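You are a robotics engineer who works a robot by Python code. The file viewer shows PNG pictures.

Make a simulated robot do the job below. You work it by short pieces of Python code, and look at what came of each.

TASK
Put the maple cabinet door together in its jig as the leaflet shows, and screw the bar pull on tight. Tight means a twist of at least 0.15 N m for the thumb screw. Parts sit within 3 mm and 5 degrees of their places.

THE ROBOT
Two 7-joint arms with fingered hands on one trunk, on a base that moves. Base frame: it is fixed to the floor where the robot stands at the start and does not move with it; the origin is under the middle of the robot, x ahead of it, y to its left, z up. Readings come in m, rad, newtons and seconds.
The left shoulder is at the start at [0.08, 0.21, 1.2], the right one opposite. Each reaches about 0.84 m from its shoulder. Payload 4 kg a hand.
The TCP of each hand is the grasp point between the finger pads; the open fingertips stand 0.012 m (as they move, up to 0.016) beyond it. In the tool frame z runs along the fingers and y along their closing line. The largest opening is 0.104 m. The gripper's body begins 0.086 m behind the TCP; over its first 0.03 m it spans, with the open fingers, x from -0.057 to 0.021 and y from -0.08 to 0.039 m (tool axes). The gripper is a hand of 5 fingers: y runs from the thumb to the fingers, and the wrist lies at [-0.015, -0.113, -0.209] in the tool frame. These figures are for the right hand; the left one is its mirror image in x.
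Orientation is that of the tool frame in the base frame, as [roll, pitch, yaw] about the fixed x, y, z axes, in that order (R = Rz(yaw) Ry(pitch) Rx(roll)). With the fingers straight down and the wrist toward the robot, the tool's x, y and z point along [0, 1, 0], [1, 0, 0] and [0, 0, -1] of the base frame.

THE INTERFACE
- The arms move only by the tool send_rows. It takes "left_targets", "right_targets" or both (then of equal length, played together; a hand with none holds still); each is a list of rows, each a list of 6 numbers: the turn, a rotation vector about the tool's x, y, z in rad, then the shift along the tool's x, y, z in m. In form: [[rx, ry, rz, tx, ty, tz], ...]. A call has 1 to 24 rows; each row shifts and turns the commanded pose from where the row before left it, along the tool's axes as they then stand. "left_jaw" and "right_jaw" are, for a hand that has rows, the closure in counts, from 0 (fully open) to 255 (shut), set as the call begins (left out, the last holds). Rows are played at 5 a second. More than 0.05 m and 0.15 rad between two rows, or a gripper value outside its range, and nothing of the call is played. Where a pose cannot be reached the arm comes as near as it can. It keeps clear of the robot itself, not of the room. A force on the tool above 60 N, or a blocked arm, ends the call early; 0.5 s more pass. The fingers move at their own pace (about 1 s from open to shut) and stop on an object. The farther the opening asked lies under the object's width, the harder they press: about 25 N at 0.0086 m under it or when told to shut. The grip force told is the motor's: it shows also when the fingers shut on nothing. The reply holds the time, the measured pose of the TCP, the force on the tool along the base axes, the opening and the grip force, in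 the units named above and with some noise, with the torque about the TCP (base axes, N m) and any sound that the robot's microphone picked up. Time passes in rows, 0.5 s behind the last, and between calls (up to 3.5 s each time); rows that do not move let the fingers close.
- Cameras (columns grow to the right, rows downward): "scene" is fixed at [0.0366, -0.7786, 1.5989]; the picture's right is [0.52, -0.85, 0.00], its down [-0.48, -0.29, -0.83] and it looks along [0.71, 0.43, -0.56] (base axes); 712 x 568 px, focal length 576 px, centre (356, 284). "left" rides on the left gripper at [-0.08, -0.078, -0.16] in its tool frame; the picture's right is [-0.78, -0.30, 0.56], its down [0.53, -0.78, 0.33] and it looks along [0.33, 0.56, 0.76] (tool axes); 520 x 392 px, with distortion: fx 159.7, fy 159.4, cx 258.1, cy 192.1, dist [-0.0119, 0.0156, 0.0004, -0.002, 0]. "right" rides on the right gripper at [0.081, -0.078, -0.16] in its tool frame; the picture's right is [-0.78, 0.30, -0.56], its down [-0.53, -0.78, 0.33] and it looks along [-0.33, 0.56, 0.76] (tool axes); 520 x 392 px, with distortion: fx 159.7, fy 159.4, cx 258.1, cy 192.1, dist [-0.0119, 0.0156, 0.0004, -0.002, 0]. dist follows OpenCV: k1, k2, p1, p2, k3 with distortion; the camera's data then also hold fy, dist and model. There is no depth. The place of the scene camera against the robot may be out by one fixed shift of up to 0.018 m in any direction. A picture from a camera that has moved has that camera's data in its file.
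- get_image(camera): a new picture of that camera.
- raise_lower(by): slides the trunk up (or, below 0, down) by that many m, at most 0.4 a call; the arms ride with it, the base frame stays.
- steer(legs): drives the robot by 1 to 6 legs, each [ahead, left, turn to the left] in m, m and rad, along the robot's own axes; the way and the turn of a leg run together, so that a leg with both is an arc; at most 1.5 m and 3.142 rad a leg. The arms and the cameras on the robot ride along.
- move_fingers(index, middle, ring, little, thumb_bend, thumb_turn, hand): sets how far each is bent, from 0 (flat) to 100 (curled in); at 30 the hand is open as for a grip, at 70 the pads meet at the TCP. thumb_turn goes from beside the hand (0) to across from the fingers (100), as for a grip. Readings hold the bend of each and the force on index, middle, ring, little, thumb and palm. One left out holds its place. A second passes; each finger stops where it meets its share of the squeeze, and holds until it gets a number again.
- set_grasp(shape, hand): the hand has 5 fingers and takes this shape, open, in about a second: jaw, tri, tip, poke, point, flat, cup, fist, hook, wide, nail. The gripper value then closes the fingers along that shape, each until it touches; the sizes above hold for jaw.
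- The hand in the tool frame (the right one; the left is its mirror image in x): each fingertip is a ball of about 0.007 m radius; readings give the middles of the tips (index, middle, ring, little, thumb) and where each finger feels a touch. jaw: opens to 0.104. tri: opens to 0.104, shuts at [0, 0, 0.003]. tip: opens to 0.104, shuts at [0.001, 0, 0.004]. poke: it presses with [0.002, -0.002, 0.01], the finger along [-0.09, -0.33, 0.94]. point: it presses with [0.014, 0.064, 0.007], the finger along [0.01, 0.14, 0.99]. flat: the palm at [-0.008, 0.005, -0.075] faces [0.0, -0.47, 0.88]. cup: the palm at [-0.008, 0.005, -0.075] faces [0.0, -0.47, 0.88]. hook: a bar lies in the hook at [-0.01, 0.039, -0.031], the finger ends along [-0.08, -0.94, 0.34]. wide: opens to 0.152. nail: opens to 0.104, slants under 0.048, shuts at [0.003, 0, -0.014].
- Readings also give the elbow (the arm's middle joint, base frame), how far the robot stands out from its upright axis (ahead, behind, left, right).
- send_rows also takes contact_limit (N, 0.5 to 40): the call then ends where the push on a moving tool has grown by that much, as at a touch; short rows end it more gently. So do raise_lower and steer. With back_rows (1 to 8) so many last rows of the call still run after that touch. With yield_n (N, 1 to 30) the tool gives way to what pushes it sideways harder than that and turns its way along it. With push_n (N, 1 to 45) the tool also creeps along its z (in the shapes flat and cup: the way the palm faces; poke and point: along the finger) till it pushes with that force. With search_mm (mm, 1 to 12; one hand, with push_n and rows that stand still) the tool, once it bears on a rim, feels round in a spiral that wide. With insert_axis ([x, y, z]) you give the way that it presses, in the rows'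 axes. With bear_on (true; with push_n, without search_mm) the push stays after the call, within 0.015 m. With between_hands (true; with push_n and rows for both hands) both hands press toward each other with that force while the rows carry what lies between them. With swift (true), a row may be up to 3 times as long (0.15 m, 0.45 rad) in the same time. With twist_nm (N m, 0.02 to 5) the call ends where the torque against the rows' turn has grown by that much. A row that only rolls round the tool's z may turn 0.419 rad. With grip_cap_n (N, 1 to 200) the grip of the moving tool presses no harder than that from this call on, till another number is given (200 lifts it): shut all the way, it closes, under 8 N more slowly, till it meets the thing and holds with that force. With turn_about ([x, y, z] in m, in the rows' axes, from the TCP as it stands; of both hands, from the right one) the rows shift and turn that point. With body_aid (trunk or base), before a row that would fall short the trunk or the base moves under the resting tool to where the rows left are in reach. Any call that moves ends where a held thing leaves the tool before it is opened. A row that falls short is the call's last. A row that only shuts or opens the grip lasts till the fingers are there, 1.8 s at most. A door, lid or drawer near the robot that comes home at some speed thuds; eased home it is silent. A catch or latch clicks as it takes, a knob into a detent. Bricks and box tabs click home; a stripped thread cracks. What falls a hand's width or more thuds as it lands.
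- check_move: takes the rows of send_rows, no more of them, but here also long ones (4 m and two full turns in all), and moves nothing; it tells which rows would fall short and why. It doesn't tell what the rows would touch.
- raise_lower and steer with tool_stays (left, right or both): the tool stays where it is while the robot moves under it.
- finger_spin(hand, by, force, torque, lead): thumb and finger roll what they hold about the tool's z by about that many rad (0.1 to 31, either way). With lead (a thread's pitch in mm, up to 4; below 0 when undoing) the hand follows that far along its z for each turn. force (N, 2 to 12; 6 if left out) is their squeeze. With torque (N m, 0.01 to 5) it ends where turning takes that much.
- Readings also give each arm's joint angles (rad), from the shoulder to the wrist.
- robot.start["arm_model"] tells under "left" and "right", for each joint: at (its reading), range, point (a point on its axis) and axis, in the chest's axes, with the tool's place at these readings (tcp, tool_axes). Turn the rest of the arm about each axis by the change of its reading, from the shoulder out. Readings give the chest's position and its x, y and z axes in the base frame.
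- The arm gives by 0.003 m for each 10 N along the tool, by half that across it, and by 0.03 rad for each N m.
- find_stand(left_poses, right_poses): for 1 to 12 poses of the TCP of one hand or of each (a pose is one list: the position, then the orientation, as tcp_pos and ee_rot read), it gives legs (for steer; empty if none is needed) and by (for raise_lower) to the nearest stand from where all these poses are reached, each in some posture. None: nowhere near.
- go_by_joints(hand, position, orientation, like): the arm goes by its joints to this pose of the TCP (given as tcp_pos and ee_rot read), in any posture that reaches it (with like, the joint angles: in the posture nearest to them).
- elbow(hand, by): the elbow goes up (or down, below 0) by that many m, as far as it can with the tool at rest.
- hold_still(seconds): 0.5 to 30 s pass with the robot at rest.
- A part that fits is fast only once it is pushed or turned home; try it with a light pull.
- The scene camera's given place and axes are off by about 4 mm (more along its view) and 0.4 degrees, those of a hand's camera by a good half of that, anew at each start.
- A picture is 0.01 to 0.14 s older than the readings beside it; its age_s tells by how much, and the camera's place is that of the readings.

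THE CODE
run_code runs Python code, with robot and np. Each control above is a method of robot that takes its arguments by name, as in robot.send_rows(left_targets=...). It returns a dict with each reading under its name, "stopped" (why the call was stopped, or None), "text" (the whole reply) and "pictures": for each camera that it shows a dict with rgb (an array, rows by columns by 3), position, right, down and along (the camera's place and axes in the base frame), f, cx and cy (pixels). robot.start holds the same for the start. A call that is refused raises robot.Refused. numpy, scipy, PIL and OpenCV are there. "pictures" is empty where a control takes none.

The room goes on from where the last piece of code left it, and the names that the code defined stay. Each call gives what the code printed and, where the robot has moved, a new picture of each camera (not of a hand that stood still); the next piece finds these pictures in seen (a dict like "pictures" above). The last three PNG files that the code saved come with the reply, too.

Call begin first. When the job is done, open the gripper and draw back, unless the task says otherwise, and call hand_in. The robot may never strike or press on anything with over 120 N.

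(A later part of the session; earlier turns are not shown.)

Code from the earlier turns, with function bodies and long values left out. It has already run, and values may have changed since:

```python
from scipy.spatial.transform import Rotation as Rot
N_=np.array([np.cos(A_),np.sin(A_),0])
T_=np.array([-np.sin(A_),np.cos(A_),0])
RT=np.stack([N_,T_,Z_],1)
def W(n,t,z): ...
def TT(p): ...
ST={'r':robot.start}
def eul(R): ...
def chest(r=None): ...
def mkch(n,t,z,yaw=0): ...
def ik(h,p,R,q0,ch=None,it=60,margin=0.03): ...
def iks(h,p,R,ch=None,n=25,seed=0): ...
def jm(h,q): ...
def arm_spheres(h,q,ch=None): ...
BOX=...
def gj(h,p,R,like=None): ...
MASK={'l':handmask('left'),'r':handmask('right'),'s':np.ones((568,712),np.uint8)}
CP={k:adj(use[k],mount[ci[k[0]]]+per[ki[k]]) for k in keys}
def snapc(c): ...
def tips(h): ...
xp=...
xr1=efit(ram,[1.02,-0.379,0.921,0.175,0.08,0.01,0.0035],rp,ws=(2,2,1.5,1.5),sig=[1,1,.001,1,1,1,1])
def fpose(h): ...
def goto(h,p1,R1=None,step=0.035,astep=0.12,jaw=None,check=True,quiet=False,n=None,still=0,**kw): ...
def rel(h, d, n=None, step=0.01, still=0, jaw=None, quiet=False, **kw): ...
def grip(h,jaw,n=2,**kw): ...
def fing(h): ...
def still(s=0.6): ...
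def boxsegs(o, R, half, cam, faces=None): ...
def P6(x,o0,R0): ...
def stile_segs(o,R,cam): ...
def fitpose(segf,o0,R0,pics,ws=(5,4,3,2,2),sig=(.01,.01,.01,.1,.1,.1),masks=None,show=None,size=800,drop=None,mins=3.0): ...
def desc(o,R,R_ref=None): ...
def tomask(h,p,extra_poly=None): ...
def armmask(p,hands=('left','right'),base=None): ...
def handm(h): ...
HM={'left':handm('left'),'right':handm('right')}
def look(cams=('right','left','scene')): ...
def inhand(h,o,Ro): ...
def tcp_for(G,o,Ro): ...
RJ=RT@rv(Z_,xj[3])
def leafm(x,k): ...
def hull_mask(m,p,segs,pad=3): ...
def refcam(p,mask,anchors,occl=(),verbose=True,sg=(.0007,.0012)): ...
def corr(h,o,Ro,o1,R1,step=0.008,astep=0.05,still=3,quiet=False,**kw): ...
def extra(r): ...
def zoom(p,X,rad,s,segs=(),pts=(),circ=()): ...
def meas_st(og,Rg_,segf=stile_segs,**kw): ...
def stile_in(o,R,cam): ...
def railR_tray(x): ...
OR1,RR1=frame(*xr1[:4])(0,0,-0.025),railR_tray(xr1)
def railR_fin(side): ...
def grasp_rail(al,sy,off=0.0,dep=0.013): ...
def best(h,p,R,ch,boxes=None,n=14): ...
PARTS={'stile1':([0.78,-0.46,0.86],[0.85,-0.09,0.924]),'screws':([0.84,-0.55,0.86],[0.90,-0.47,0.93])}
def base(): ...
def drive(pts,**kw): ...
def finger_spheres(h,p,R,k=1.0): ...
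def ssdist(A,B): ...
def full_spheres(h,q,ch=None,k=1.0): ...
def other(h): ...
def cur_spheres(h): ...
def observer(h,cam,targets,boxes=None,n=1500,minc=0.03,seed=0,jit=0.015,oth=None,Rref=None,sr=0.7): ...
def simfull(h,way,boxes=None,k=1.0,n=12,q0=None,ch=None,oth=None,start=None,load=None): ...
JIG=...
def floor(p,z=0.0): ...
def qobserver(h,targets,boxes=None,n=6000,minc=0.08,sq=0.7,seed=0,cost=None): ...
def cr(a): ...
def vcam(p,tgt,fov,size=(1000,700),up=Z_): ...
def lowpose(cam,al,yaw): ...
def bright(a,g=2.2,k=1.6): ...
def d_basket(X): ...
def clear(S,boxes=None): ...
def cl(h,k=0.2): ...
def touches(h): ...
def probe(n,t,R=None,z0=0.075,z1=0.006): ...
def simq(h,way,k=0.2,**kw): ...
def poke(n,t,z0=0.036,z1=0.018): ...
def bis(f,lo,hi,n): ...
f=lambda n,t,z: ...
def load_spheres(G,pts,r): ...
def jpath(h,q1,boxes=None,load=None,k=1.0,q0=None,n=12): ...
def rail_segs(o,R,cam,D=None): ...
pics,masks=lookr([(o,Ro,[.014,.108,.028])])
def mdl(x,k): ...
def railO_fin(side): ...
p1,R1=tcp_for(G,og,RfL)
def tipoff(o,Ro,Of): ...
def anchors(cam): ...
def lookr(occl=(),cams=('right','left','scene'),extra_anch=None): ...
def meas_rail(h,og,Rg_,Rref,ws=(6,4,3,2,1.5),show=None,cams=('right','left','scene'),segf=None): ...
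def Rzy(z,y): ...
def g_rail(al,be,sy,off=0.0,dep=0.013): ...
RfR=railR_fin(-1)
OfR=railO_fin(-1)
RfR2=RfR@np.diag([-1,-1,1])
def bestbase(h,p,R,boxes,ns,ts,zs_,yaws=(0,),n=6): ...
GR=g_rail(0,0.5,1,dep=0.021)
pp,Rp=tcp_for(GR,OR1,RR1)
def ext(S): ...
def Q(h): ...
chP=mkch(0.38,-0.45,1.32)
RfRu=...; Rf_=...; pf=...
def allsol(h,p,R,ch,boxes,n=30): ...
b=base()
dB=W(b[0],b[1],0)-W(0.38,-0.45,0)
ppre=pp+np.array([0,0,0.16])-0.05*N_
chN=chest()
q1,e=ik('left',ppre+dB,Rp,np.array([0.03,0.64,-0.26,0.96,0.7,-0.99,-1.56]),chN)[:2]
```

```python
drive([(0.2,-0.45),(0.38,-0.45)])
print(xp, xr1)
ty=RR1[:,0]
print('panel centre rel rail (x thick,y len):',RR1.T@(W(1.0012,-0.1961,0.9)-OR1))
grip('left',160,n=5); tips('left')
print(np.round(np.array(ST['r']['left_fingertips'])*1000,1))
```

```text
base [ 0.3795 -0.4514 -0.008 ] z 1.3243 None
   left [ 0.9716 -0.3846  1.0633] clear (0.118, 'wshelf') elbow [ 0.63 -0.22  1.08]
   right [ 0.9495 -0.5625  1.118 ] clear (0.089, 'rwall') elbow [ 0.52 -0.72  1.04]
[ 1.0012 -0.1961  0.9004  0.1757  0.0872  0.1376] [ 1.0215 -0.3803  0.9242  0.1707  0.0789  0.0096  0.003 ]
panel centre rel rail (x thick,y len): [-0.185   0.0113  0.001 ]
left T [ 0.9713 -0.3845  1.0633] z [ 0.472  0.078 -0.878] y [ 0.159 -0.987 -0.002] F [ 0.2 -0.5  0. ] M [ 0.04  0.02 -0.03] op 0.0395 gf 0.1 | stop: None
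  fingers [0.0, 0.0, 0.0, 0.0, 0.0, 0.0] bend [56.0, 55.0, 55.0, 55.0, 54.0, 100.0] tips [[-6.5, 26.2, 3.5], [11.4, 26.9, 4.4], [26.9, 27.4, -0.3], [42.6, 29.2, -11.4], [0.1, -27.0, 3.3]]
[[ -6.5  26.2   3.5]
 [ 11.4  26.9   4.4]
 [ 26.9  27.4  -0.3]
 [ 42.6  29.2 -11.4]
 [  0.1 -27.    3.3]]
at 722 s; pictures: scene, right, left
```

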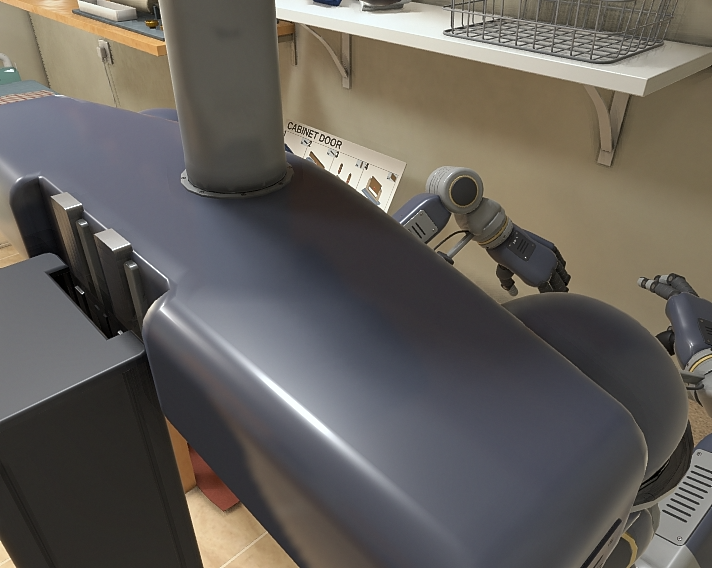

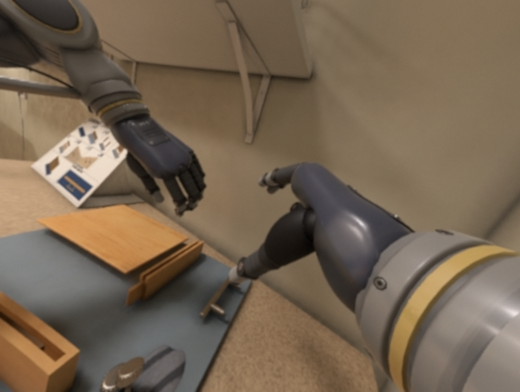

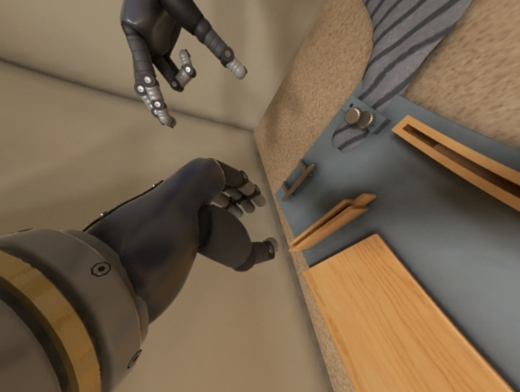

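```python
goto('left',pp+np.array([0,0,0.05]),Rp,still=2)
pics={c:snapc(c) for c in ('left','right')}
masks={c:MASK[c] for c in pics}
try:
    o1,R1=fitpose(rail_segs,OR1,RR1,pics,ws=(4,3,2,1.5),masks=masks,show='fit.png')[:2]
except Exception as e:
    print('err',e)
    import traceback; traceback.print_exc()
print(TT(o1),TT(OR1)); desc(o1,R1,RR1)
```

```text
left T [ 1.0217 -0.3806  0.9531] z [ 0.473  0.081 -0.877] y [ 0.167 -0.986 -0.001] F [-0.3  0.7 -0.5] M [-0.01  0.02  0.  ] op 0.0395 gf 0.1 | stop: None
Traceback (most recent call last):
  File "code111", line 3, in <module>
    masks={c:MASK[c] for c in pics}
             ~~~~^^^
KeyError: 'left'
at 724 s; pictures: scene, left
```

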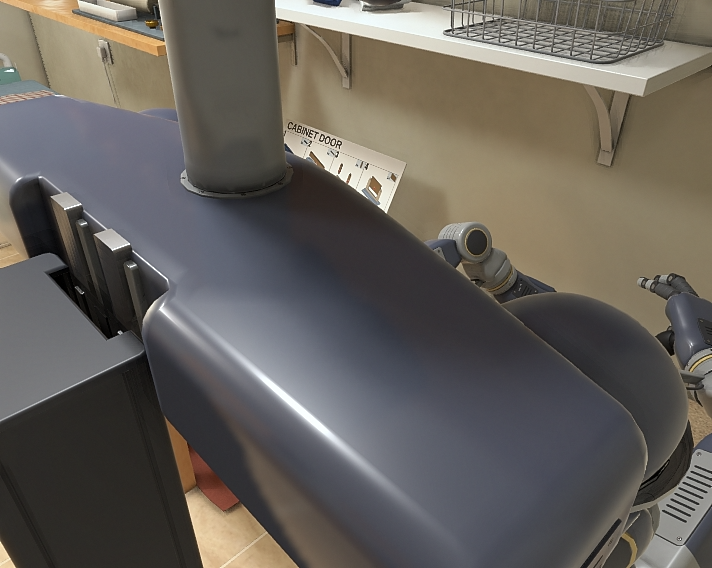

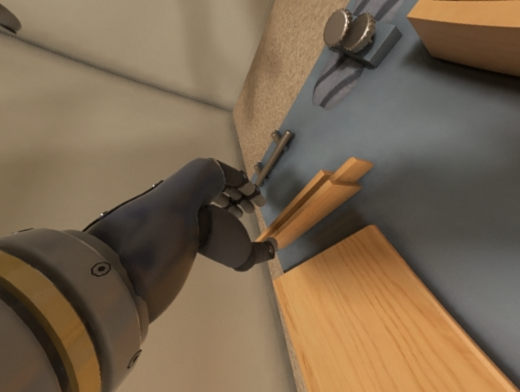

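```python
print(MASK.keys(), HM.keys() if hasattr(HM,'keys') else HM)
pics,masks=look(('right','left'))
res=fitpose(rail_segs,OR1,RR1,pics,ws=(4,3,2,1.5),masks=masks,show='fit.png')
print(len(res)); o1,R1=res[0],res[1]
print(TT(o1),TT(OR1)); desc(o1,R1,RR1)
CP['lr1']=pics['left']; CP['rr1']=pics['right']
```

```text
dict_keys(['l', 'r', 's']) dict_keys(['left', 'right'])
x [-0.0002  0.0001 -0.0008  0.0015 -0.0239  0.0022] 
sd [0.0002 0.0002 0.0003 0.0041 0.0044 0.0024] {'right': (119, 0.23), 'left': (177, 0.29)}
2
[ 1.0213 -0.3802  0.8982] [ 1.0215 -0.3803  0.899 ]
at [ 1.0213 -0.3802  0.8982] rot(deg, n t z) [ 0.08 -1.37  0.13]
at 724 s; pictures: fit.png
```

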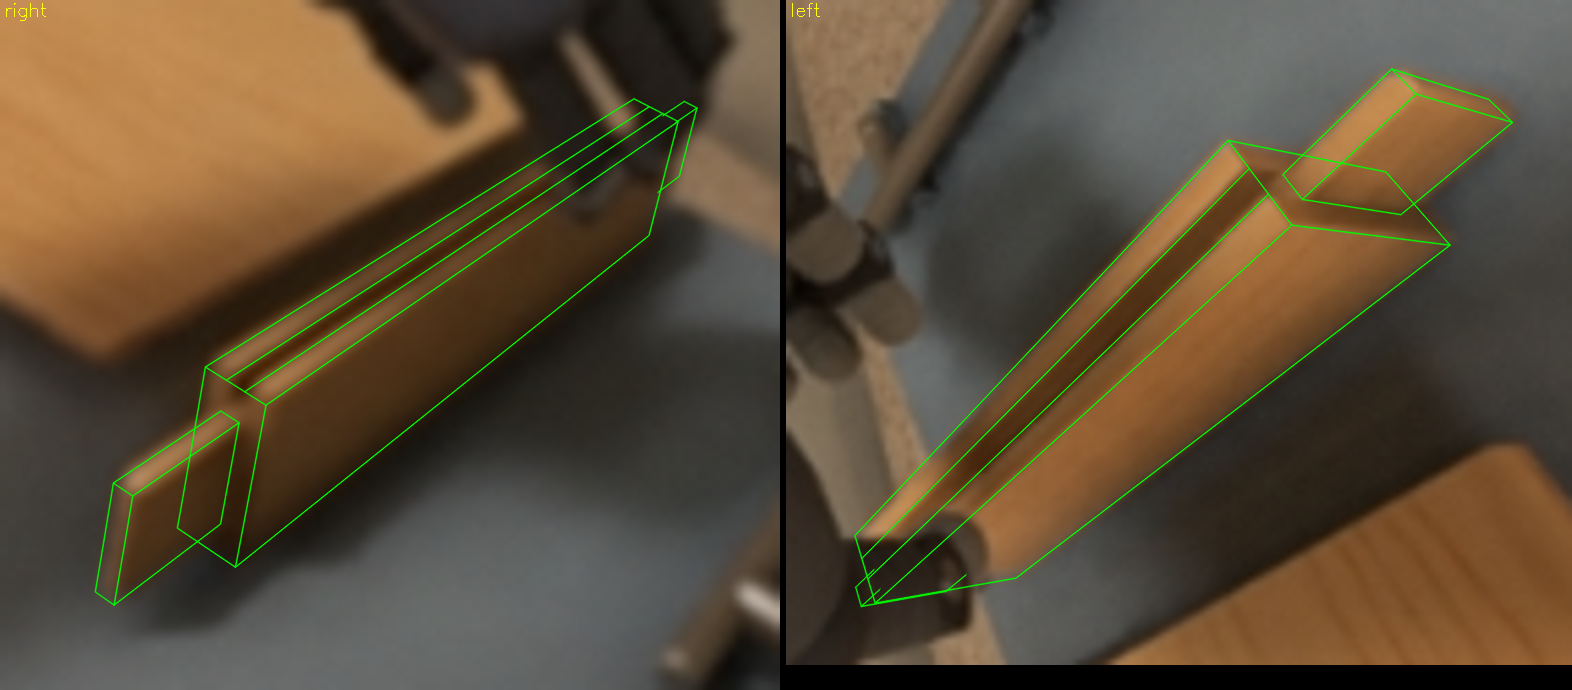

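```python
goto('left',pp,Rp,step=0.008,still=2,contact_limit=4)
grip('left',255,n=8,grip_cap_n=20); touches('left')
r=still(0.6)
rel('left',[0,0,0.006],step=0.002,still=3); touches('left')
pics,masks=look(('right','left'))
o1,R1=fitpose(rail_segs,OR1+np.array([0,0,0.006]),RR1,pics,ws=(4,3,2,1.5),masks=masks,show='fit.png')
desc(o1,R1,RR1); Gm=inhand('left',o1,R1); print(Gm,GR)
```

```text
left T [ 1.0214 -0.382   0.9038] z [ 0.473  0.081 -0.877] y [ 0.167 -0.986 -0.001] F [0.4 0.4 0.2] M [0.02 0.01 0.04] op 0.0395 gf 0.1 | stop: None
  > left_mean force (n t z) [-0.48 -0.49 -0.15]
left T [ 1.0211 -0.3805  0.9047] z [ 0.472  0.084 -0.878] y [ 0.174 -0.985 -0.001] F [-1.   0.3 -0.1] M [-0.01  0.02  0.02] op 0.0109 gf 19.9 | stop: None
  fingers [10.6, 5.6, 1.5, 0.0, 17.9, 0.1] bend [66.0, 67.0, 69.0, 70.0, 62.0, 100.0] tips [[-4.8, 12.0, 3.9], [11.6, 11.1, 3.8], [27.7, 9.9, 0.1], [42.4, 8.4, -11.4], [-1.0, -17.5, 2.5]]
left T [ 1.0221 -0.3817  0.911 ] z [ 0.473  0.085 -0.877] y [ 0.175 -0.985 -0.001] F [ 0.3  0.1 -0.8] M [-0.01 -0.    0.01] op 0.011 gf 19.4 | stop: None
  > left_mean force (n t z) [ 0.65  0.06 -1.27]
x [ 0.0011  0.0007 -0.0014 -0.0216 -0.0296  0.0902] 
sd [0.0002 0.0003 0.0004 0.0052 0.0055 0.0046] {'right': (82, 0.26), 'left': (125, 0.51)}
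at [ 1.0226 -0.3796  0.9036] rot(deg, n t z) [-1.24 -1.7   5.17]
(array([-0.003 , -0.0008,  0.0068]), array([[ 0.0873,  0.8853,  0.4567],
       [ 0.9961, -0.0849, -0.0258],
       [ 0.0159,  0.4572, -0.8892]])) (array([-0.002 ,  0.    ,  0.0037]), array([[ 0.    ,  0.8776,  0.4794],
       [ 1.    ,  0.    ,  0.    ],
       [ 0.    ,  0.4794, -0.8776]]))
at 731 s; pictures: scene, left, fit.png
```

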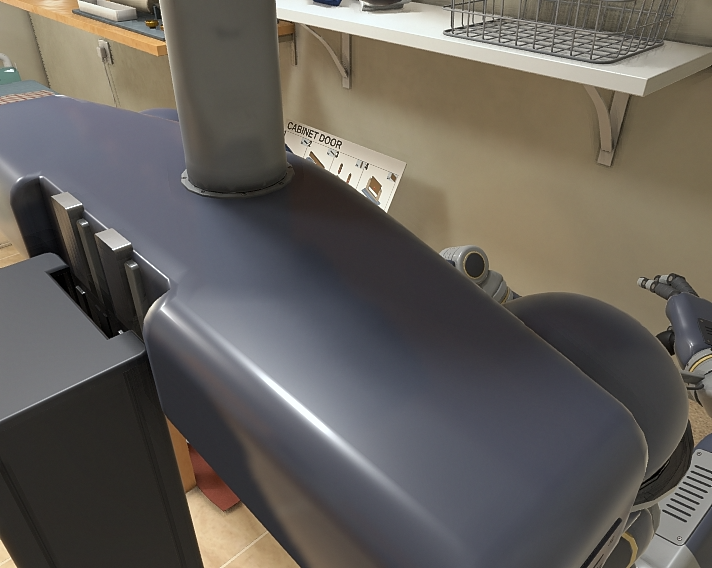

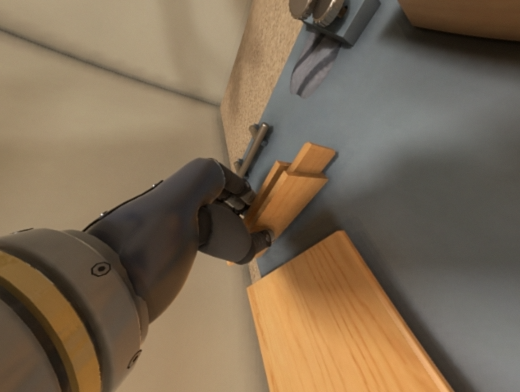

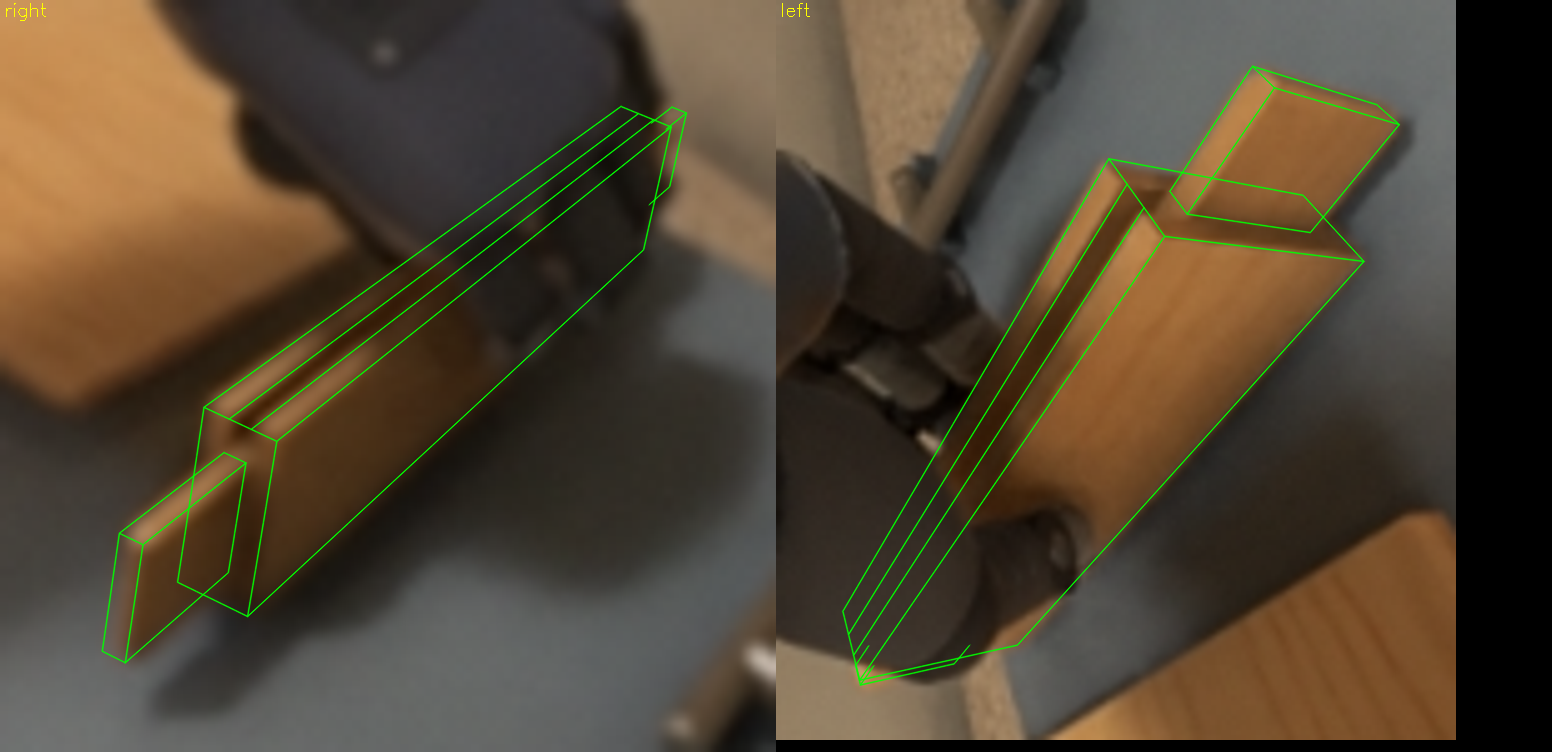

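```python
rel('left',[0,0,0.03],step=0.01,still=4)
r=still(2.0); touches('left')
def gnow(h,G_):
    p,R=fpose(h); return p+R@G_[0],R@G_[1]
pics,masks=look(('right','left'))
og,Rg_=gnow('left',Gm)
o1,R1=fitpose(rail_segs,og,Rg_,pics,ws=(4,3,2,1.5),masks=masks)
desc(o1,R1,RR1); Gm2=inhand('left',o1,R1); print(np.round(Gm2[0]-Gm[0],4),np.degrees(Rot.from_matrix(Gm2[1]@Gm[1].T).as_rotvec()))
Gm=Gm2
goto('left',ppre,Rp)
```

```text
left T [ 1.0198 -0.3804  0.9391] z [ 0.473  0.085 -0.877] y [ 0.175 -0.985 -0.001] F [ 0.2 -0.1 -1.3] M [0.04 0.02 0.02] op 0.012 gf 20.3 | stop: None
  > left_mean force (n t z) [-0.08  0.15 -1.12]
x [-0.001  -0.0001  0.0018  0.0158  0.0166 -0.0181] 
sd [0.0002 0.0004 0.0005 0.0052 0.0059 0.0051] {'right': (70, 0.44), 'left': (135, 0.43)}
at [ 1.0191 -0.3796  0.9334] rot(deg, n t z) [-0.31 -0.78  4.13]
[-0.     -0.0001 -0.0021] [ 0.4318 -0.7777  1.418 ]
left T [ 0.9723 -0.3812  1.0636] z [ 0.472  0.084 -0.878] y [ 0.167 -0.986 -0.005] F [-1.  -0.4 -2.2] M [-0.01  0.02  0.02] op 0.0118 gf 19.7 | stop: None
at 736 s; pictures: scene, left
```

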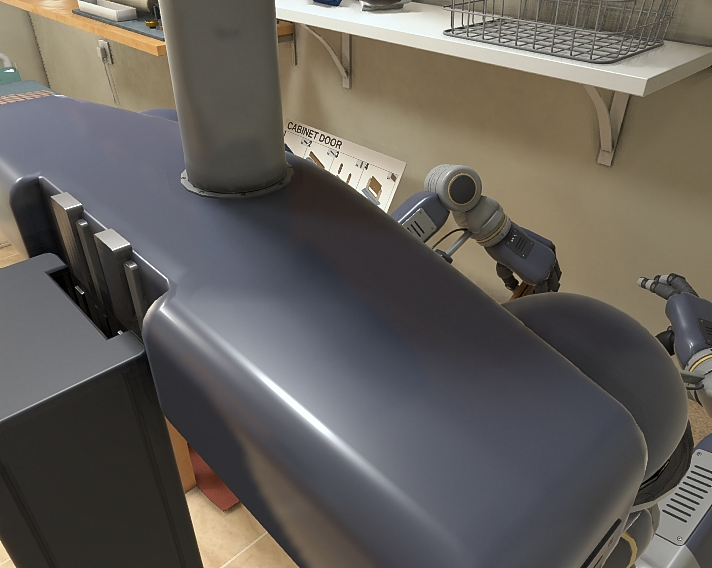

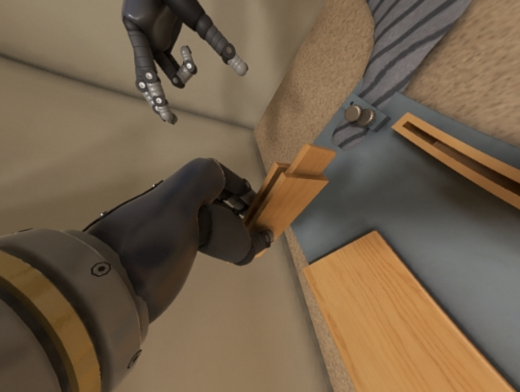

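```python
drive([(0.25,-0.40),(0.2,-0.08)])
rel('right',[0.0,-0.17,-0.03],step=0.035)
LRr=load_spheres(Gm,[[0,y,0] for y in (-0.09,-0.06,-0.03,0,0.03,0.06,0.09)],0.027)
pf,Rf_=tcp_for(Gm,OfR,RfRu)
print(TT(pf),(RT.T@Rf_).T)
b=base(); dB=W(b[0],b[1],0)-W(0.2,0.2,0)
pt=pf+dB+np.array([0,0,0.06])
print(simfull('left',[(pt,Rf_)],{**BOX,**JIG,**PARTS},k=0.2,load=LRr))
```

```text
base [ 0.1993 -0.0788  0.007 ] z 1.3237 None
   left [ 0.7923 -0.003   1.065 ] clear (0.185, 'table') elbow [0.45 0.16 1.08]
   right [ 0.7713 -0.184   1.119 ] clear (0.209, 'table') elbow [ 0.34 -0.35  1.04]
right T [ 0.7716 -0.3545  1.0902] z [ 0.411  0.651 -0.639] y [0.669 0.261 0.696] F [ 1.9 -0.4  0.3] M [0.01 0.02 0.01] op 0.102 gf 0.2 | stop: None
[0.7776 0.1608 1.0106] [[ 0.0615  0.4693 -0.8809]
 [ 0.9978 -0.0059  0.0665]
 [ 0.026  -0.883  -0.4686]]
  sim [-0.26  0.43  0.14  1.43  0.82 -0.96  0.3 ] clear (0.03, 'stile1') other 0.170 err 0.0000 jm 0.57
(array([-0.2597,  0.4299,  0.1431,  1.4344,  0.8249, -0.9638,  0.2974]), array([[0.03  , 0.1701, 0.    , 0.5684]]))
at 742 s; pictures: scene, right, left
```

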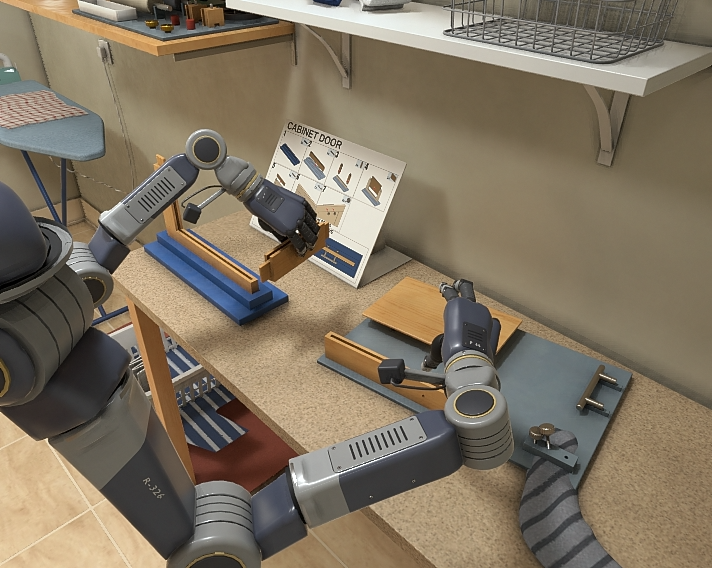

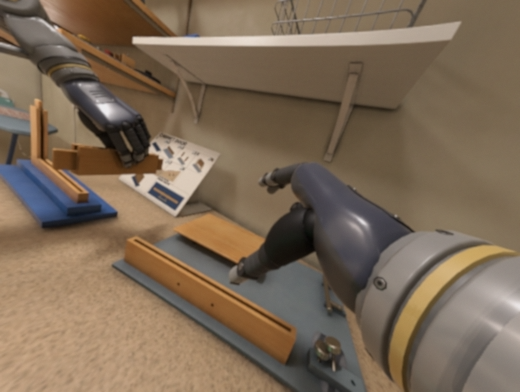

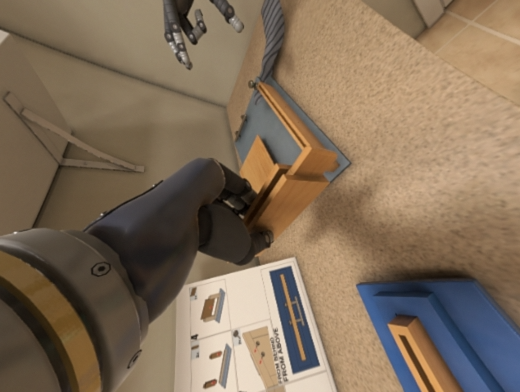

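```python
goto('left',pt+0.1*T_,Rf_,step=0.02,astep=0.08); touches('left')
goto('left',pt,Rf_)
drive([(0.2,0.2)])
print(ext(cur_spheres('left')), clear(cur_spheres('left'),{**BOX,**JIG}))
```

```text
left T [ 0.7789 -0.0182  1.0708] z [ 0.028 -0.883 -0.468] y [ 0.998 -0.004  0.066] F [-0.7  0.6 -1.2] M [ 0.02 -0.    0.  ] op 0.011 gf 20.4 | stop: None
left T [ 0.7777 -0.1197  1.0697] z [ 0.028 -0.883 -0.468] y [ 0.998 -0.004  0.066] F [ 1.   0.5 -1.3] M [ 0.02  0.01 -0.01] op 0.011 gf 20.0 | stop: None
base [0.2013 0.1983 0.    ] z 1.3242 None
   left [0.7793 0.156  1.0708] clear (0.187, 'woodshelf') elbow [0.38 0.38 1.04]
   right [ 0.7725 -0.0805  1.0897] clear (0.202, 'table') elbow [ 0.36 -0.12  1.06]
(array([0.245, 0.142, 0.977]), array([0.85 , 0.46 , 1.323])) (0.086, 'lrail')
at 752 s; pictures: scene, right, left
```

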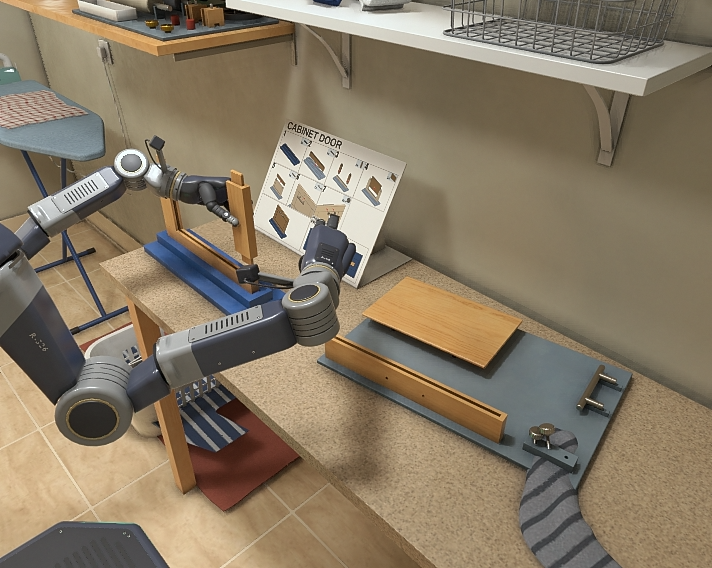

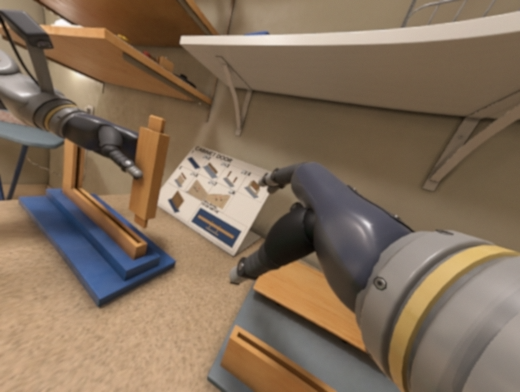

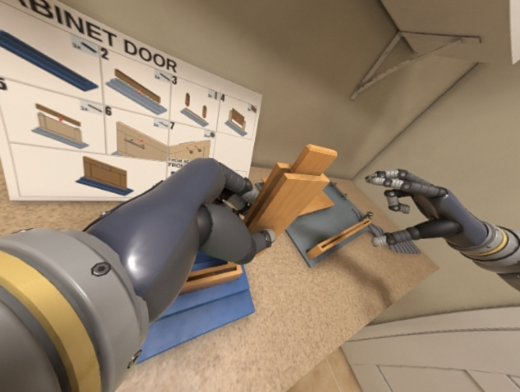

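```python
print(TT(snapc('right')['position']))
p,R=fpose('right'); p1=p+W(0.13,-0.01,-0.04)-W(0,0,0)
print(simfull('right',[(p1,R)],{**BOX,**JIG,**PARTS},k=1.0))
goto('right',p1,R)
goto('left',pf+np.array([0,0,0.031]),Rf_,step=0.01,still=3)
og,Rg_=gnow('left',Gm)
o,Ro=meas_rail('left',og,Rg_,RfRu,ws=(6,4,3,2,1.5),show='fit.png')
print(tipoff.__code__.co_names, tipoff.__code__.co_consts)
tipoff(o,Ro,OfR)
```

```text
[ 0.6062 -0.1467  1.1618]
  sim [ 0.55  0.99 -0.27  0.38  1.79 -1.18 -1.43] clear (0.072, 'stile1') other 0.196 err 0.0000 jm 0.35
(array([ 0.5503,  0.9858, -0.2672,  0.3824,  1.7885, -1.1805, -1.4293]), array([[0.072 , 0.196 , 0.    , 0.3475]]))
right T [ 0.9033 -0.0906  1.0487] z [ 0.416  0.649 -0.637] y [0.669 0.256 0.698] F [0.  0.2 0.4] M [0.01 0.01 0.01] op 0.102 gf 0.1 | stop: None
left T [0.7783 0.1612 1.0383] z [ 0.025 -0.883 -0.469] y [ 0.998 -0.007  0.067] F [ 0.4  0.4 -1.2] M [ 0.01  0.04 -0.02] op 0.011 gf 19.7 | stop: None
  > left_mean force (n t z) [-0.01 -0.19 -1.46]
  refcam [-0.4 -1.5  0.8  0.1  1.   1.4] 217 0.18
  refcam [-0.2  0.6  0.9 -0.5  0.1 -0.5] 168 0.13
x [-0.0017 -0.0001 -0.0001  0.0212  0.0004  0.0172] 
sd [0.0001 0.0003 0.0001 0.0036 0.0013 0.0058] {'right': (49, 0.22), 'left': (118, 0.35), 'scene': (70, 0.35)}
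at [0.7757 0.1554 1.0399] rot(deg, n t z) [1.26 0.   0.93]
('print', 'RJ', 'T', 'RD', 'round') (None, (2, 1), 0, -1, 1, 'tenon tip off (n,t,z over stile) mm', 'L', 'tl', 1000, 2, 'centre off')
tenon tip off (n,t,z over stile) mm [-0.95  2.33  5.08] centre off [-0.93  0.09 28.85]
at 755 s; pictures: scene, right, left, fit.png
```

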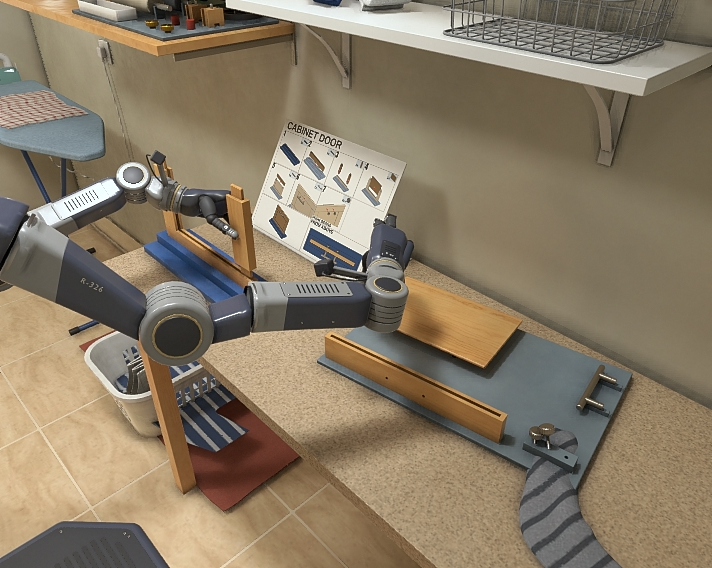

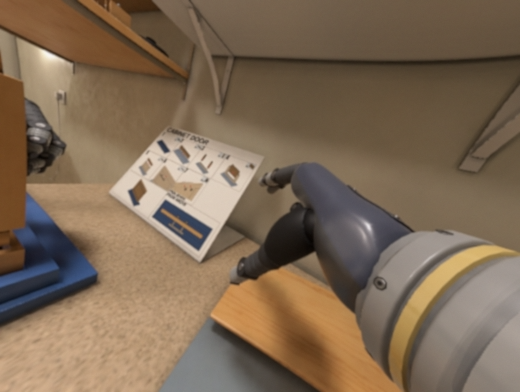

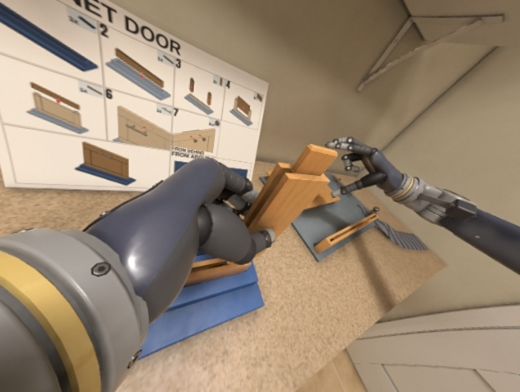

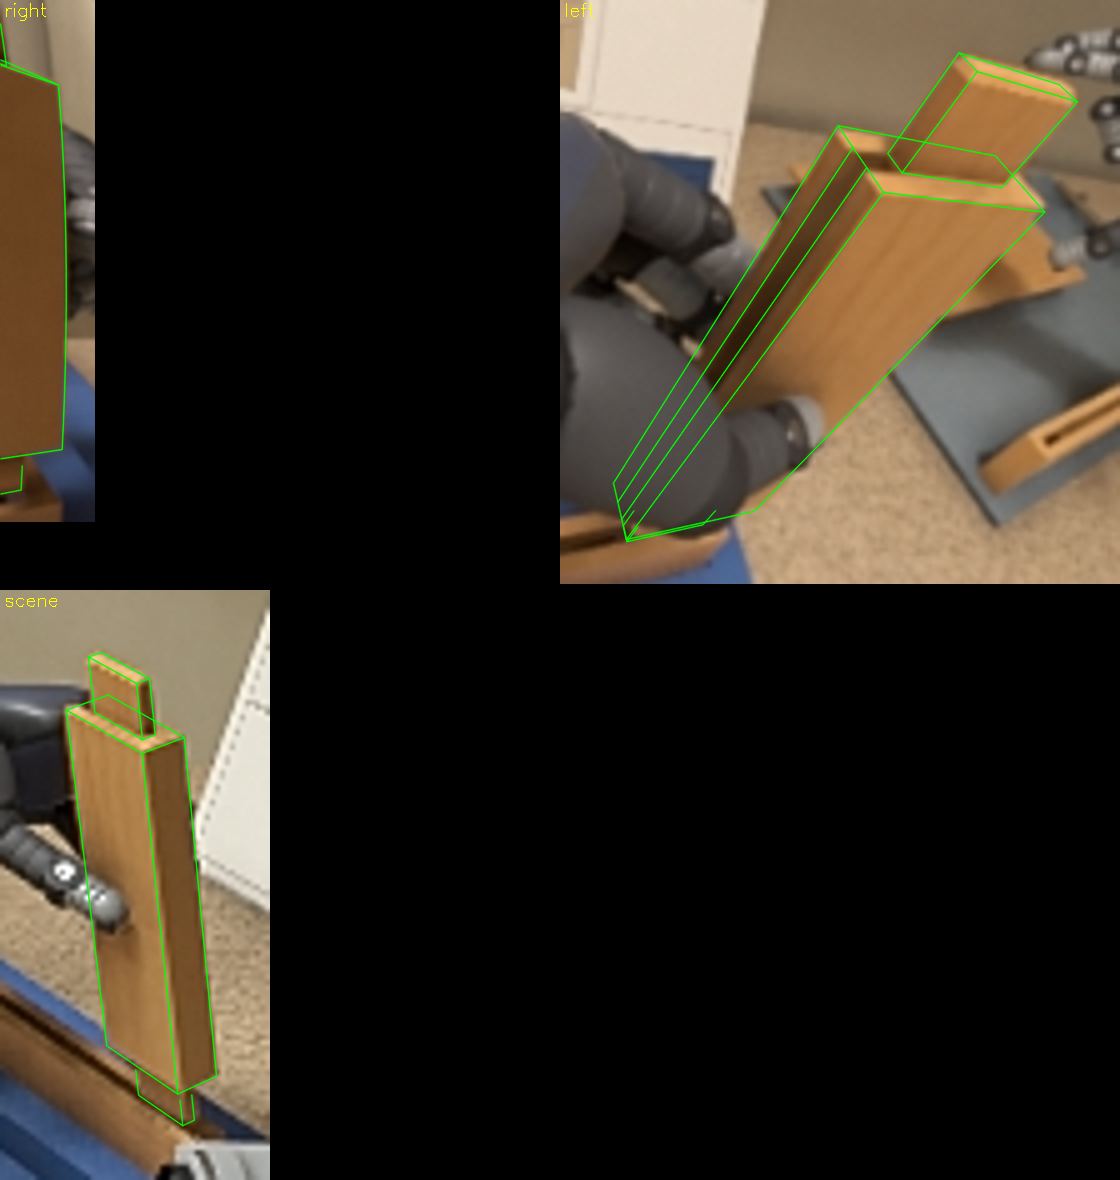

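```python
p,R=fpose('right'); c=p+R@np.array([0.081,-0.078,-0.16])
Rz=Rot.from_rotvec([0,0,0.5]).as_matrix()
p1=c+Rz@(p-c)+W(0.0,0.02,-0.035)-W(0,0,0); R1=Rz@R
print(TT(p1),simfull('right',[(p1,R1)],{**BOX,**JIG,**PARTS,'rr':([0.76,0.13,0.93],[0.79,0.18,1.15])},k=1.0))
goto('right',p1,R1)
og=OfR+RJ@np.array([0,0.0005,0.028])
corr('left',o,Ro,og,RfRu)
o,Ro=meas_rail('left',og,RfRu,RfRu,ws=(4,3,2,1.5),show='fit.png')
tipoff(o,Ro,OfR)
```

```text
sim [ 0.4   1.12 -0.28  0.03  1.75 -1.55 -1.66] clear (0.057, 'stile1') other 0.097 err 0.0179 jm 0.00
[0.8507 0.001  1.0126] (array([ 0.3971,  1.1182, -0.2847,  0.0349,  1.7471, -1.5503, -1.6642]), array([[0.057 , 0.0974, 0.0179, 0.    ]]))
NOT MOVED: right hand would fall short: row 2, 3 (row 2: joint 4 at its end (1 is at the shoulder); short by 0.008 m and 0.052 rad; the last pose is in reach with the trunk moved by -0.05 m; with body_aid the robot looks for a place from which the rows are in reach)
right fingertips at the last pose, as now bent (base frame): [[0.85, -0.185, 1.056], [0.863, -0.193, 1.05], [0.822, -0.273, 1.036], [0.829, -0.283, 1.036], [0.787, -0.239, 0.972]]
left T [0.78   0.1615 1.0401] z [ 0.016 -0.895 -0.447] y [ 0.998 -0.016  0.067] F [ 0.8 -0.7 -1.1] M [ 0.04  0.01 -0.03] op 0.011 gf 19.7 | stop: None
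  > left_mean force (n t z) [-0.12 -0.03 -1.01]
  refcam [-0.4 -1.6  0.8  0.1  1.   1.5] 216 0.18
  refcam [ 0.2 -0.2  0.5  0.4  0.3  0.2] 165 0.1
x [ 0.0004 -0.0008  0.0003 -0.0049  0.0011  0.0139] 
sd [0.0001 0.0003 0.0001 0.0037 0.0015 0.0059] {'right': (54, 0.34), 'left': (119, 0.4), 'scene': (65, 0.35)}
at [0.7771 0.155  1.0393] rot(deg, n t z) [-0.28  0.06  0.8 ]
tenon tip off (n,t,z over stile) mm [ 0.29 -0.77  4.53] centre off [ 0.4  -0.27 28.33]
at 756 s; pictures: scene, fit.png
```

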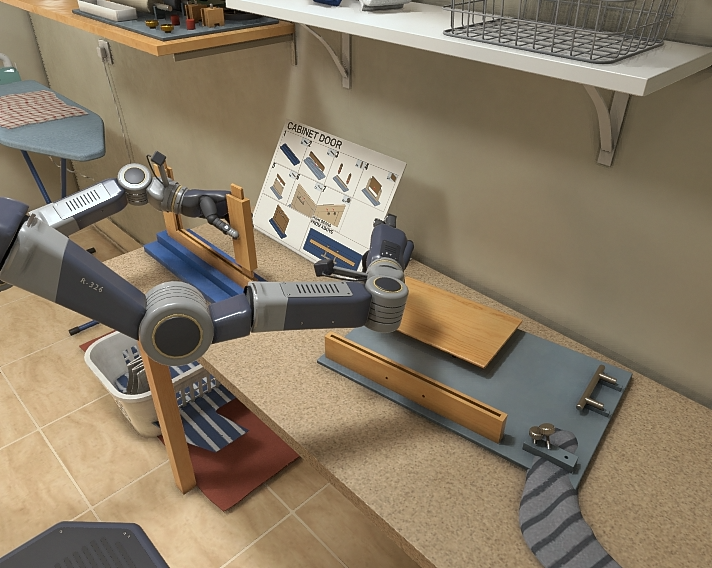

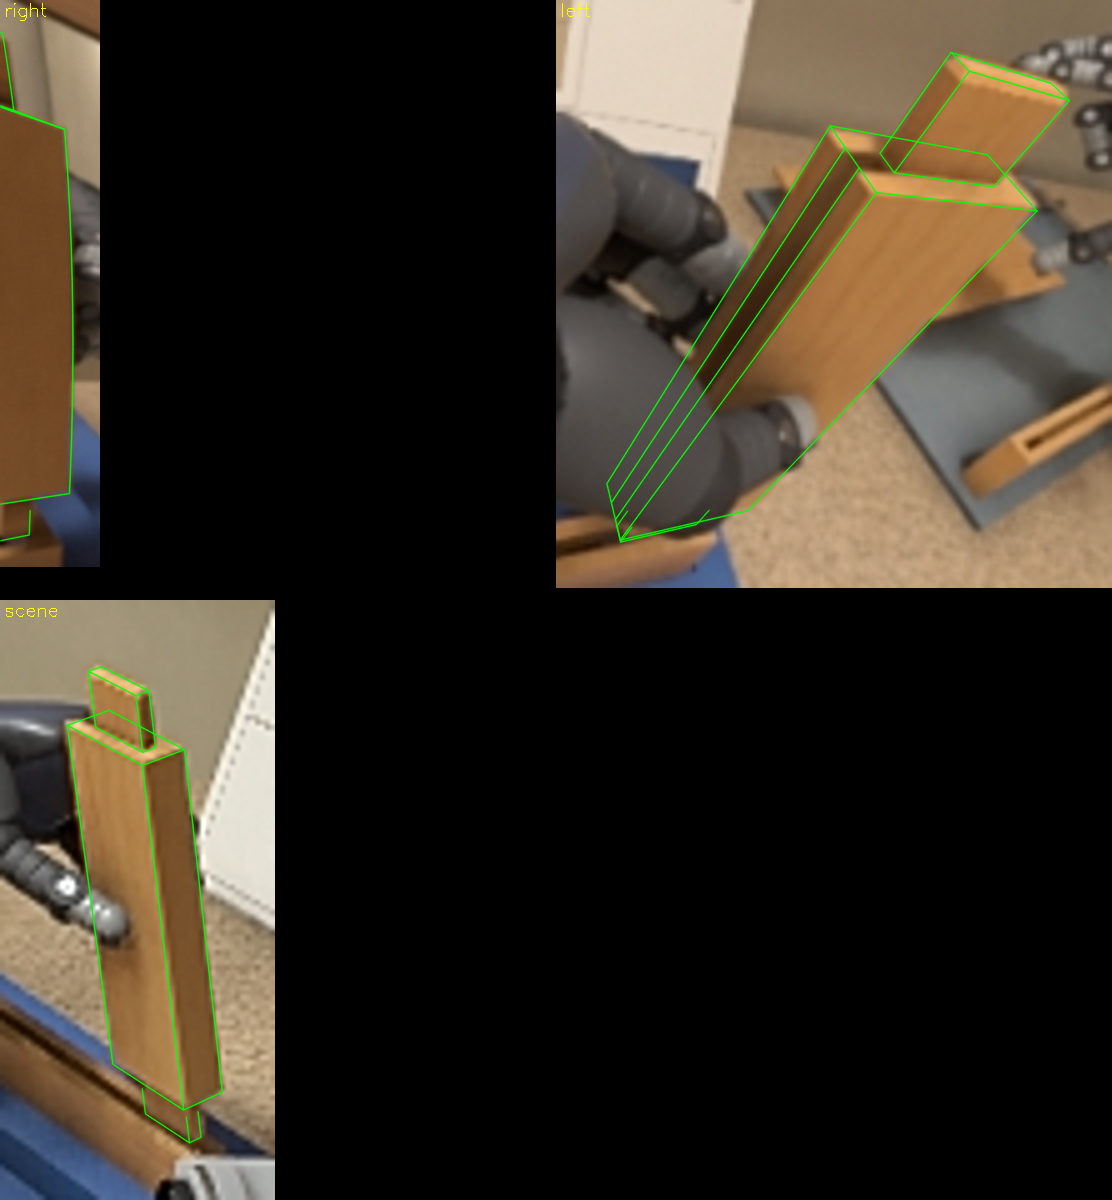

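```python
p,R=fpose('right'); c=p+R@np.array([0.081,-0.078,-0.16])
Rz=Rot.from_rotvec([0,0,0.35]).as_matrix()
p1=c+Rz@(p-c)+W(-0.03,0.03,-0.02)-W(0,0,0); R1=Rz@R
print(TT(p1),simfull('right',[(p1,R1)],{**BOX,**JIG,**PARTS,'rr':([0.76,0.13,0.93],[0.79,0.18,1.15])},k=1.0))
goto('right',p1,R1,still=2)
o,Ro=meas_rail('left',o,Ro,RfRu,ws=(4,3,2,1.5),show='fit.png')
tipoff(o,Ro,OfR)
```

```text
sim [ 0.49  0.93 -0.3   0.42  1.76 -1.44 -1.47] clear (0.063, 'stile1') other 0.116 err 0.0001 jm 0.35
[ 0.8401 -0.008   1.0277] (array([ 0.4893,  0.928 , -0.3013,  0.4172,  1.7594, -1.4394, -1.4675]), array([[0.063 , 0.1156, 0.0001, 0.3488]]))
right T [ 0.8382 -0.0071  1.0297] z [ 0.165  0.75  -0.64 ] y [0.543 0.473 0.694] F [ 0.3 -0.7  0.7] M [0.02 0.01 0.01] op 0.102 gf 0.0 | stop: None
  > left_mean force (n t z) [ 0.39  0.28 -0.73]
  > right_mean force (n t z) [-0.26  0.71  0.42]
  refcam [-0.5 -0.3  0.1 -0.4 -0.8  0. ] 229 0.21
  refcam [ 0.2 -0.2  0.5  0.3  0.3  0.2] 165 0.11
x [-0.0001 -0.0004  0.0003 -0.0149 -0.0178  0.01  ] 
sd [0.0001 0.0003 0.0001 0.004  0.002  0.005 ] {'right': (76, 0.47), 'left': (112, 0.26), 'scene': (61, 0.27)}
at [0.777  0.1547 1.0396] rot(deg, n t z) [-1.14 -0.95  1.37]
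tenon tip off (n,t,z over stile) mm [ 2.   -2.64  4.86] centre off [ 0.29 -0.62 28.63]
at 757 s; pictures: scene, right, fit.png
```

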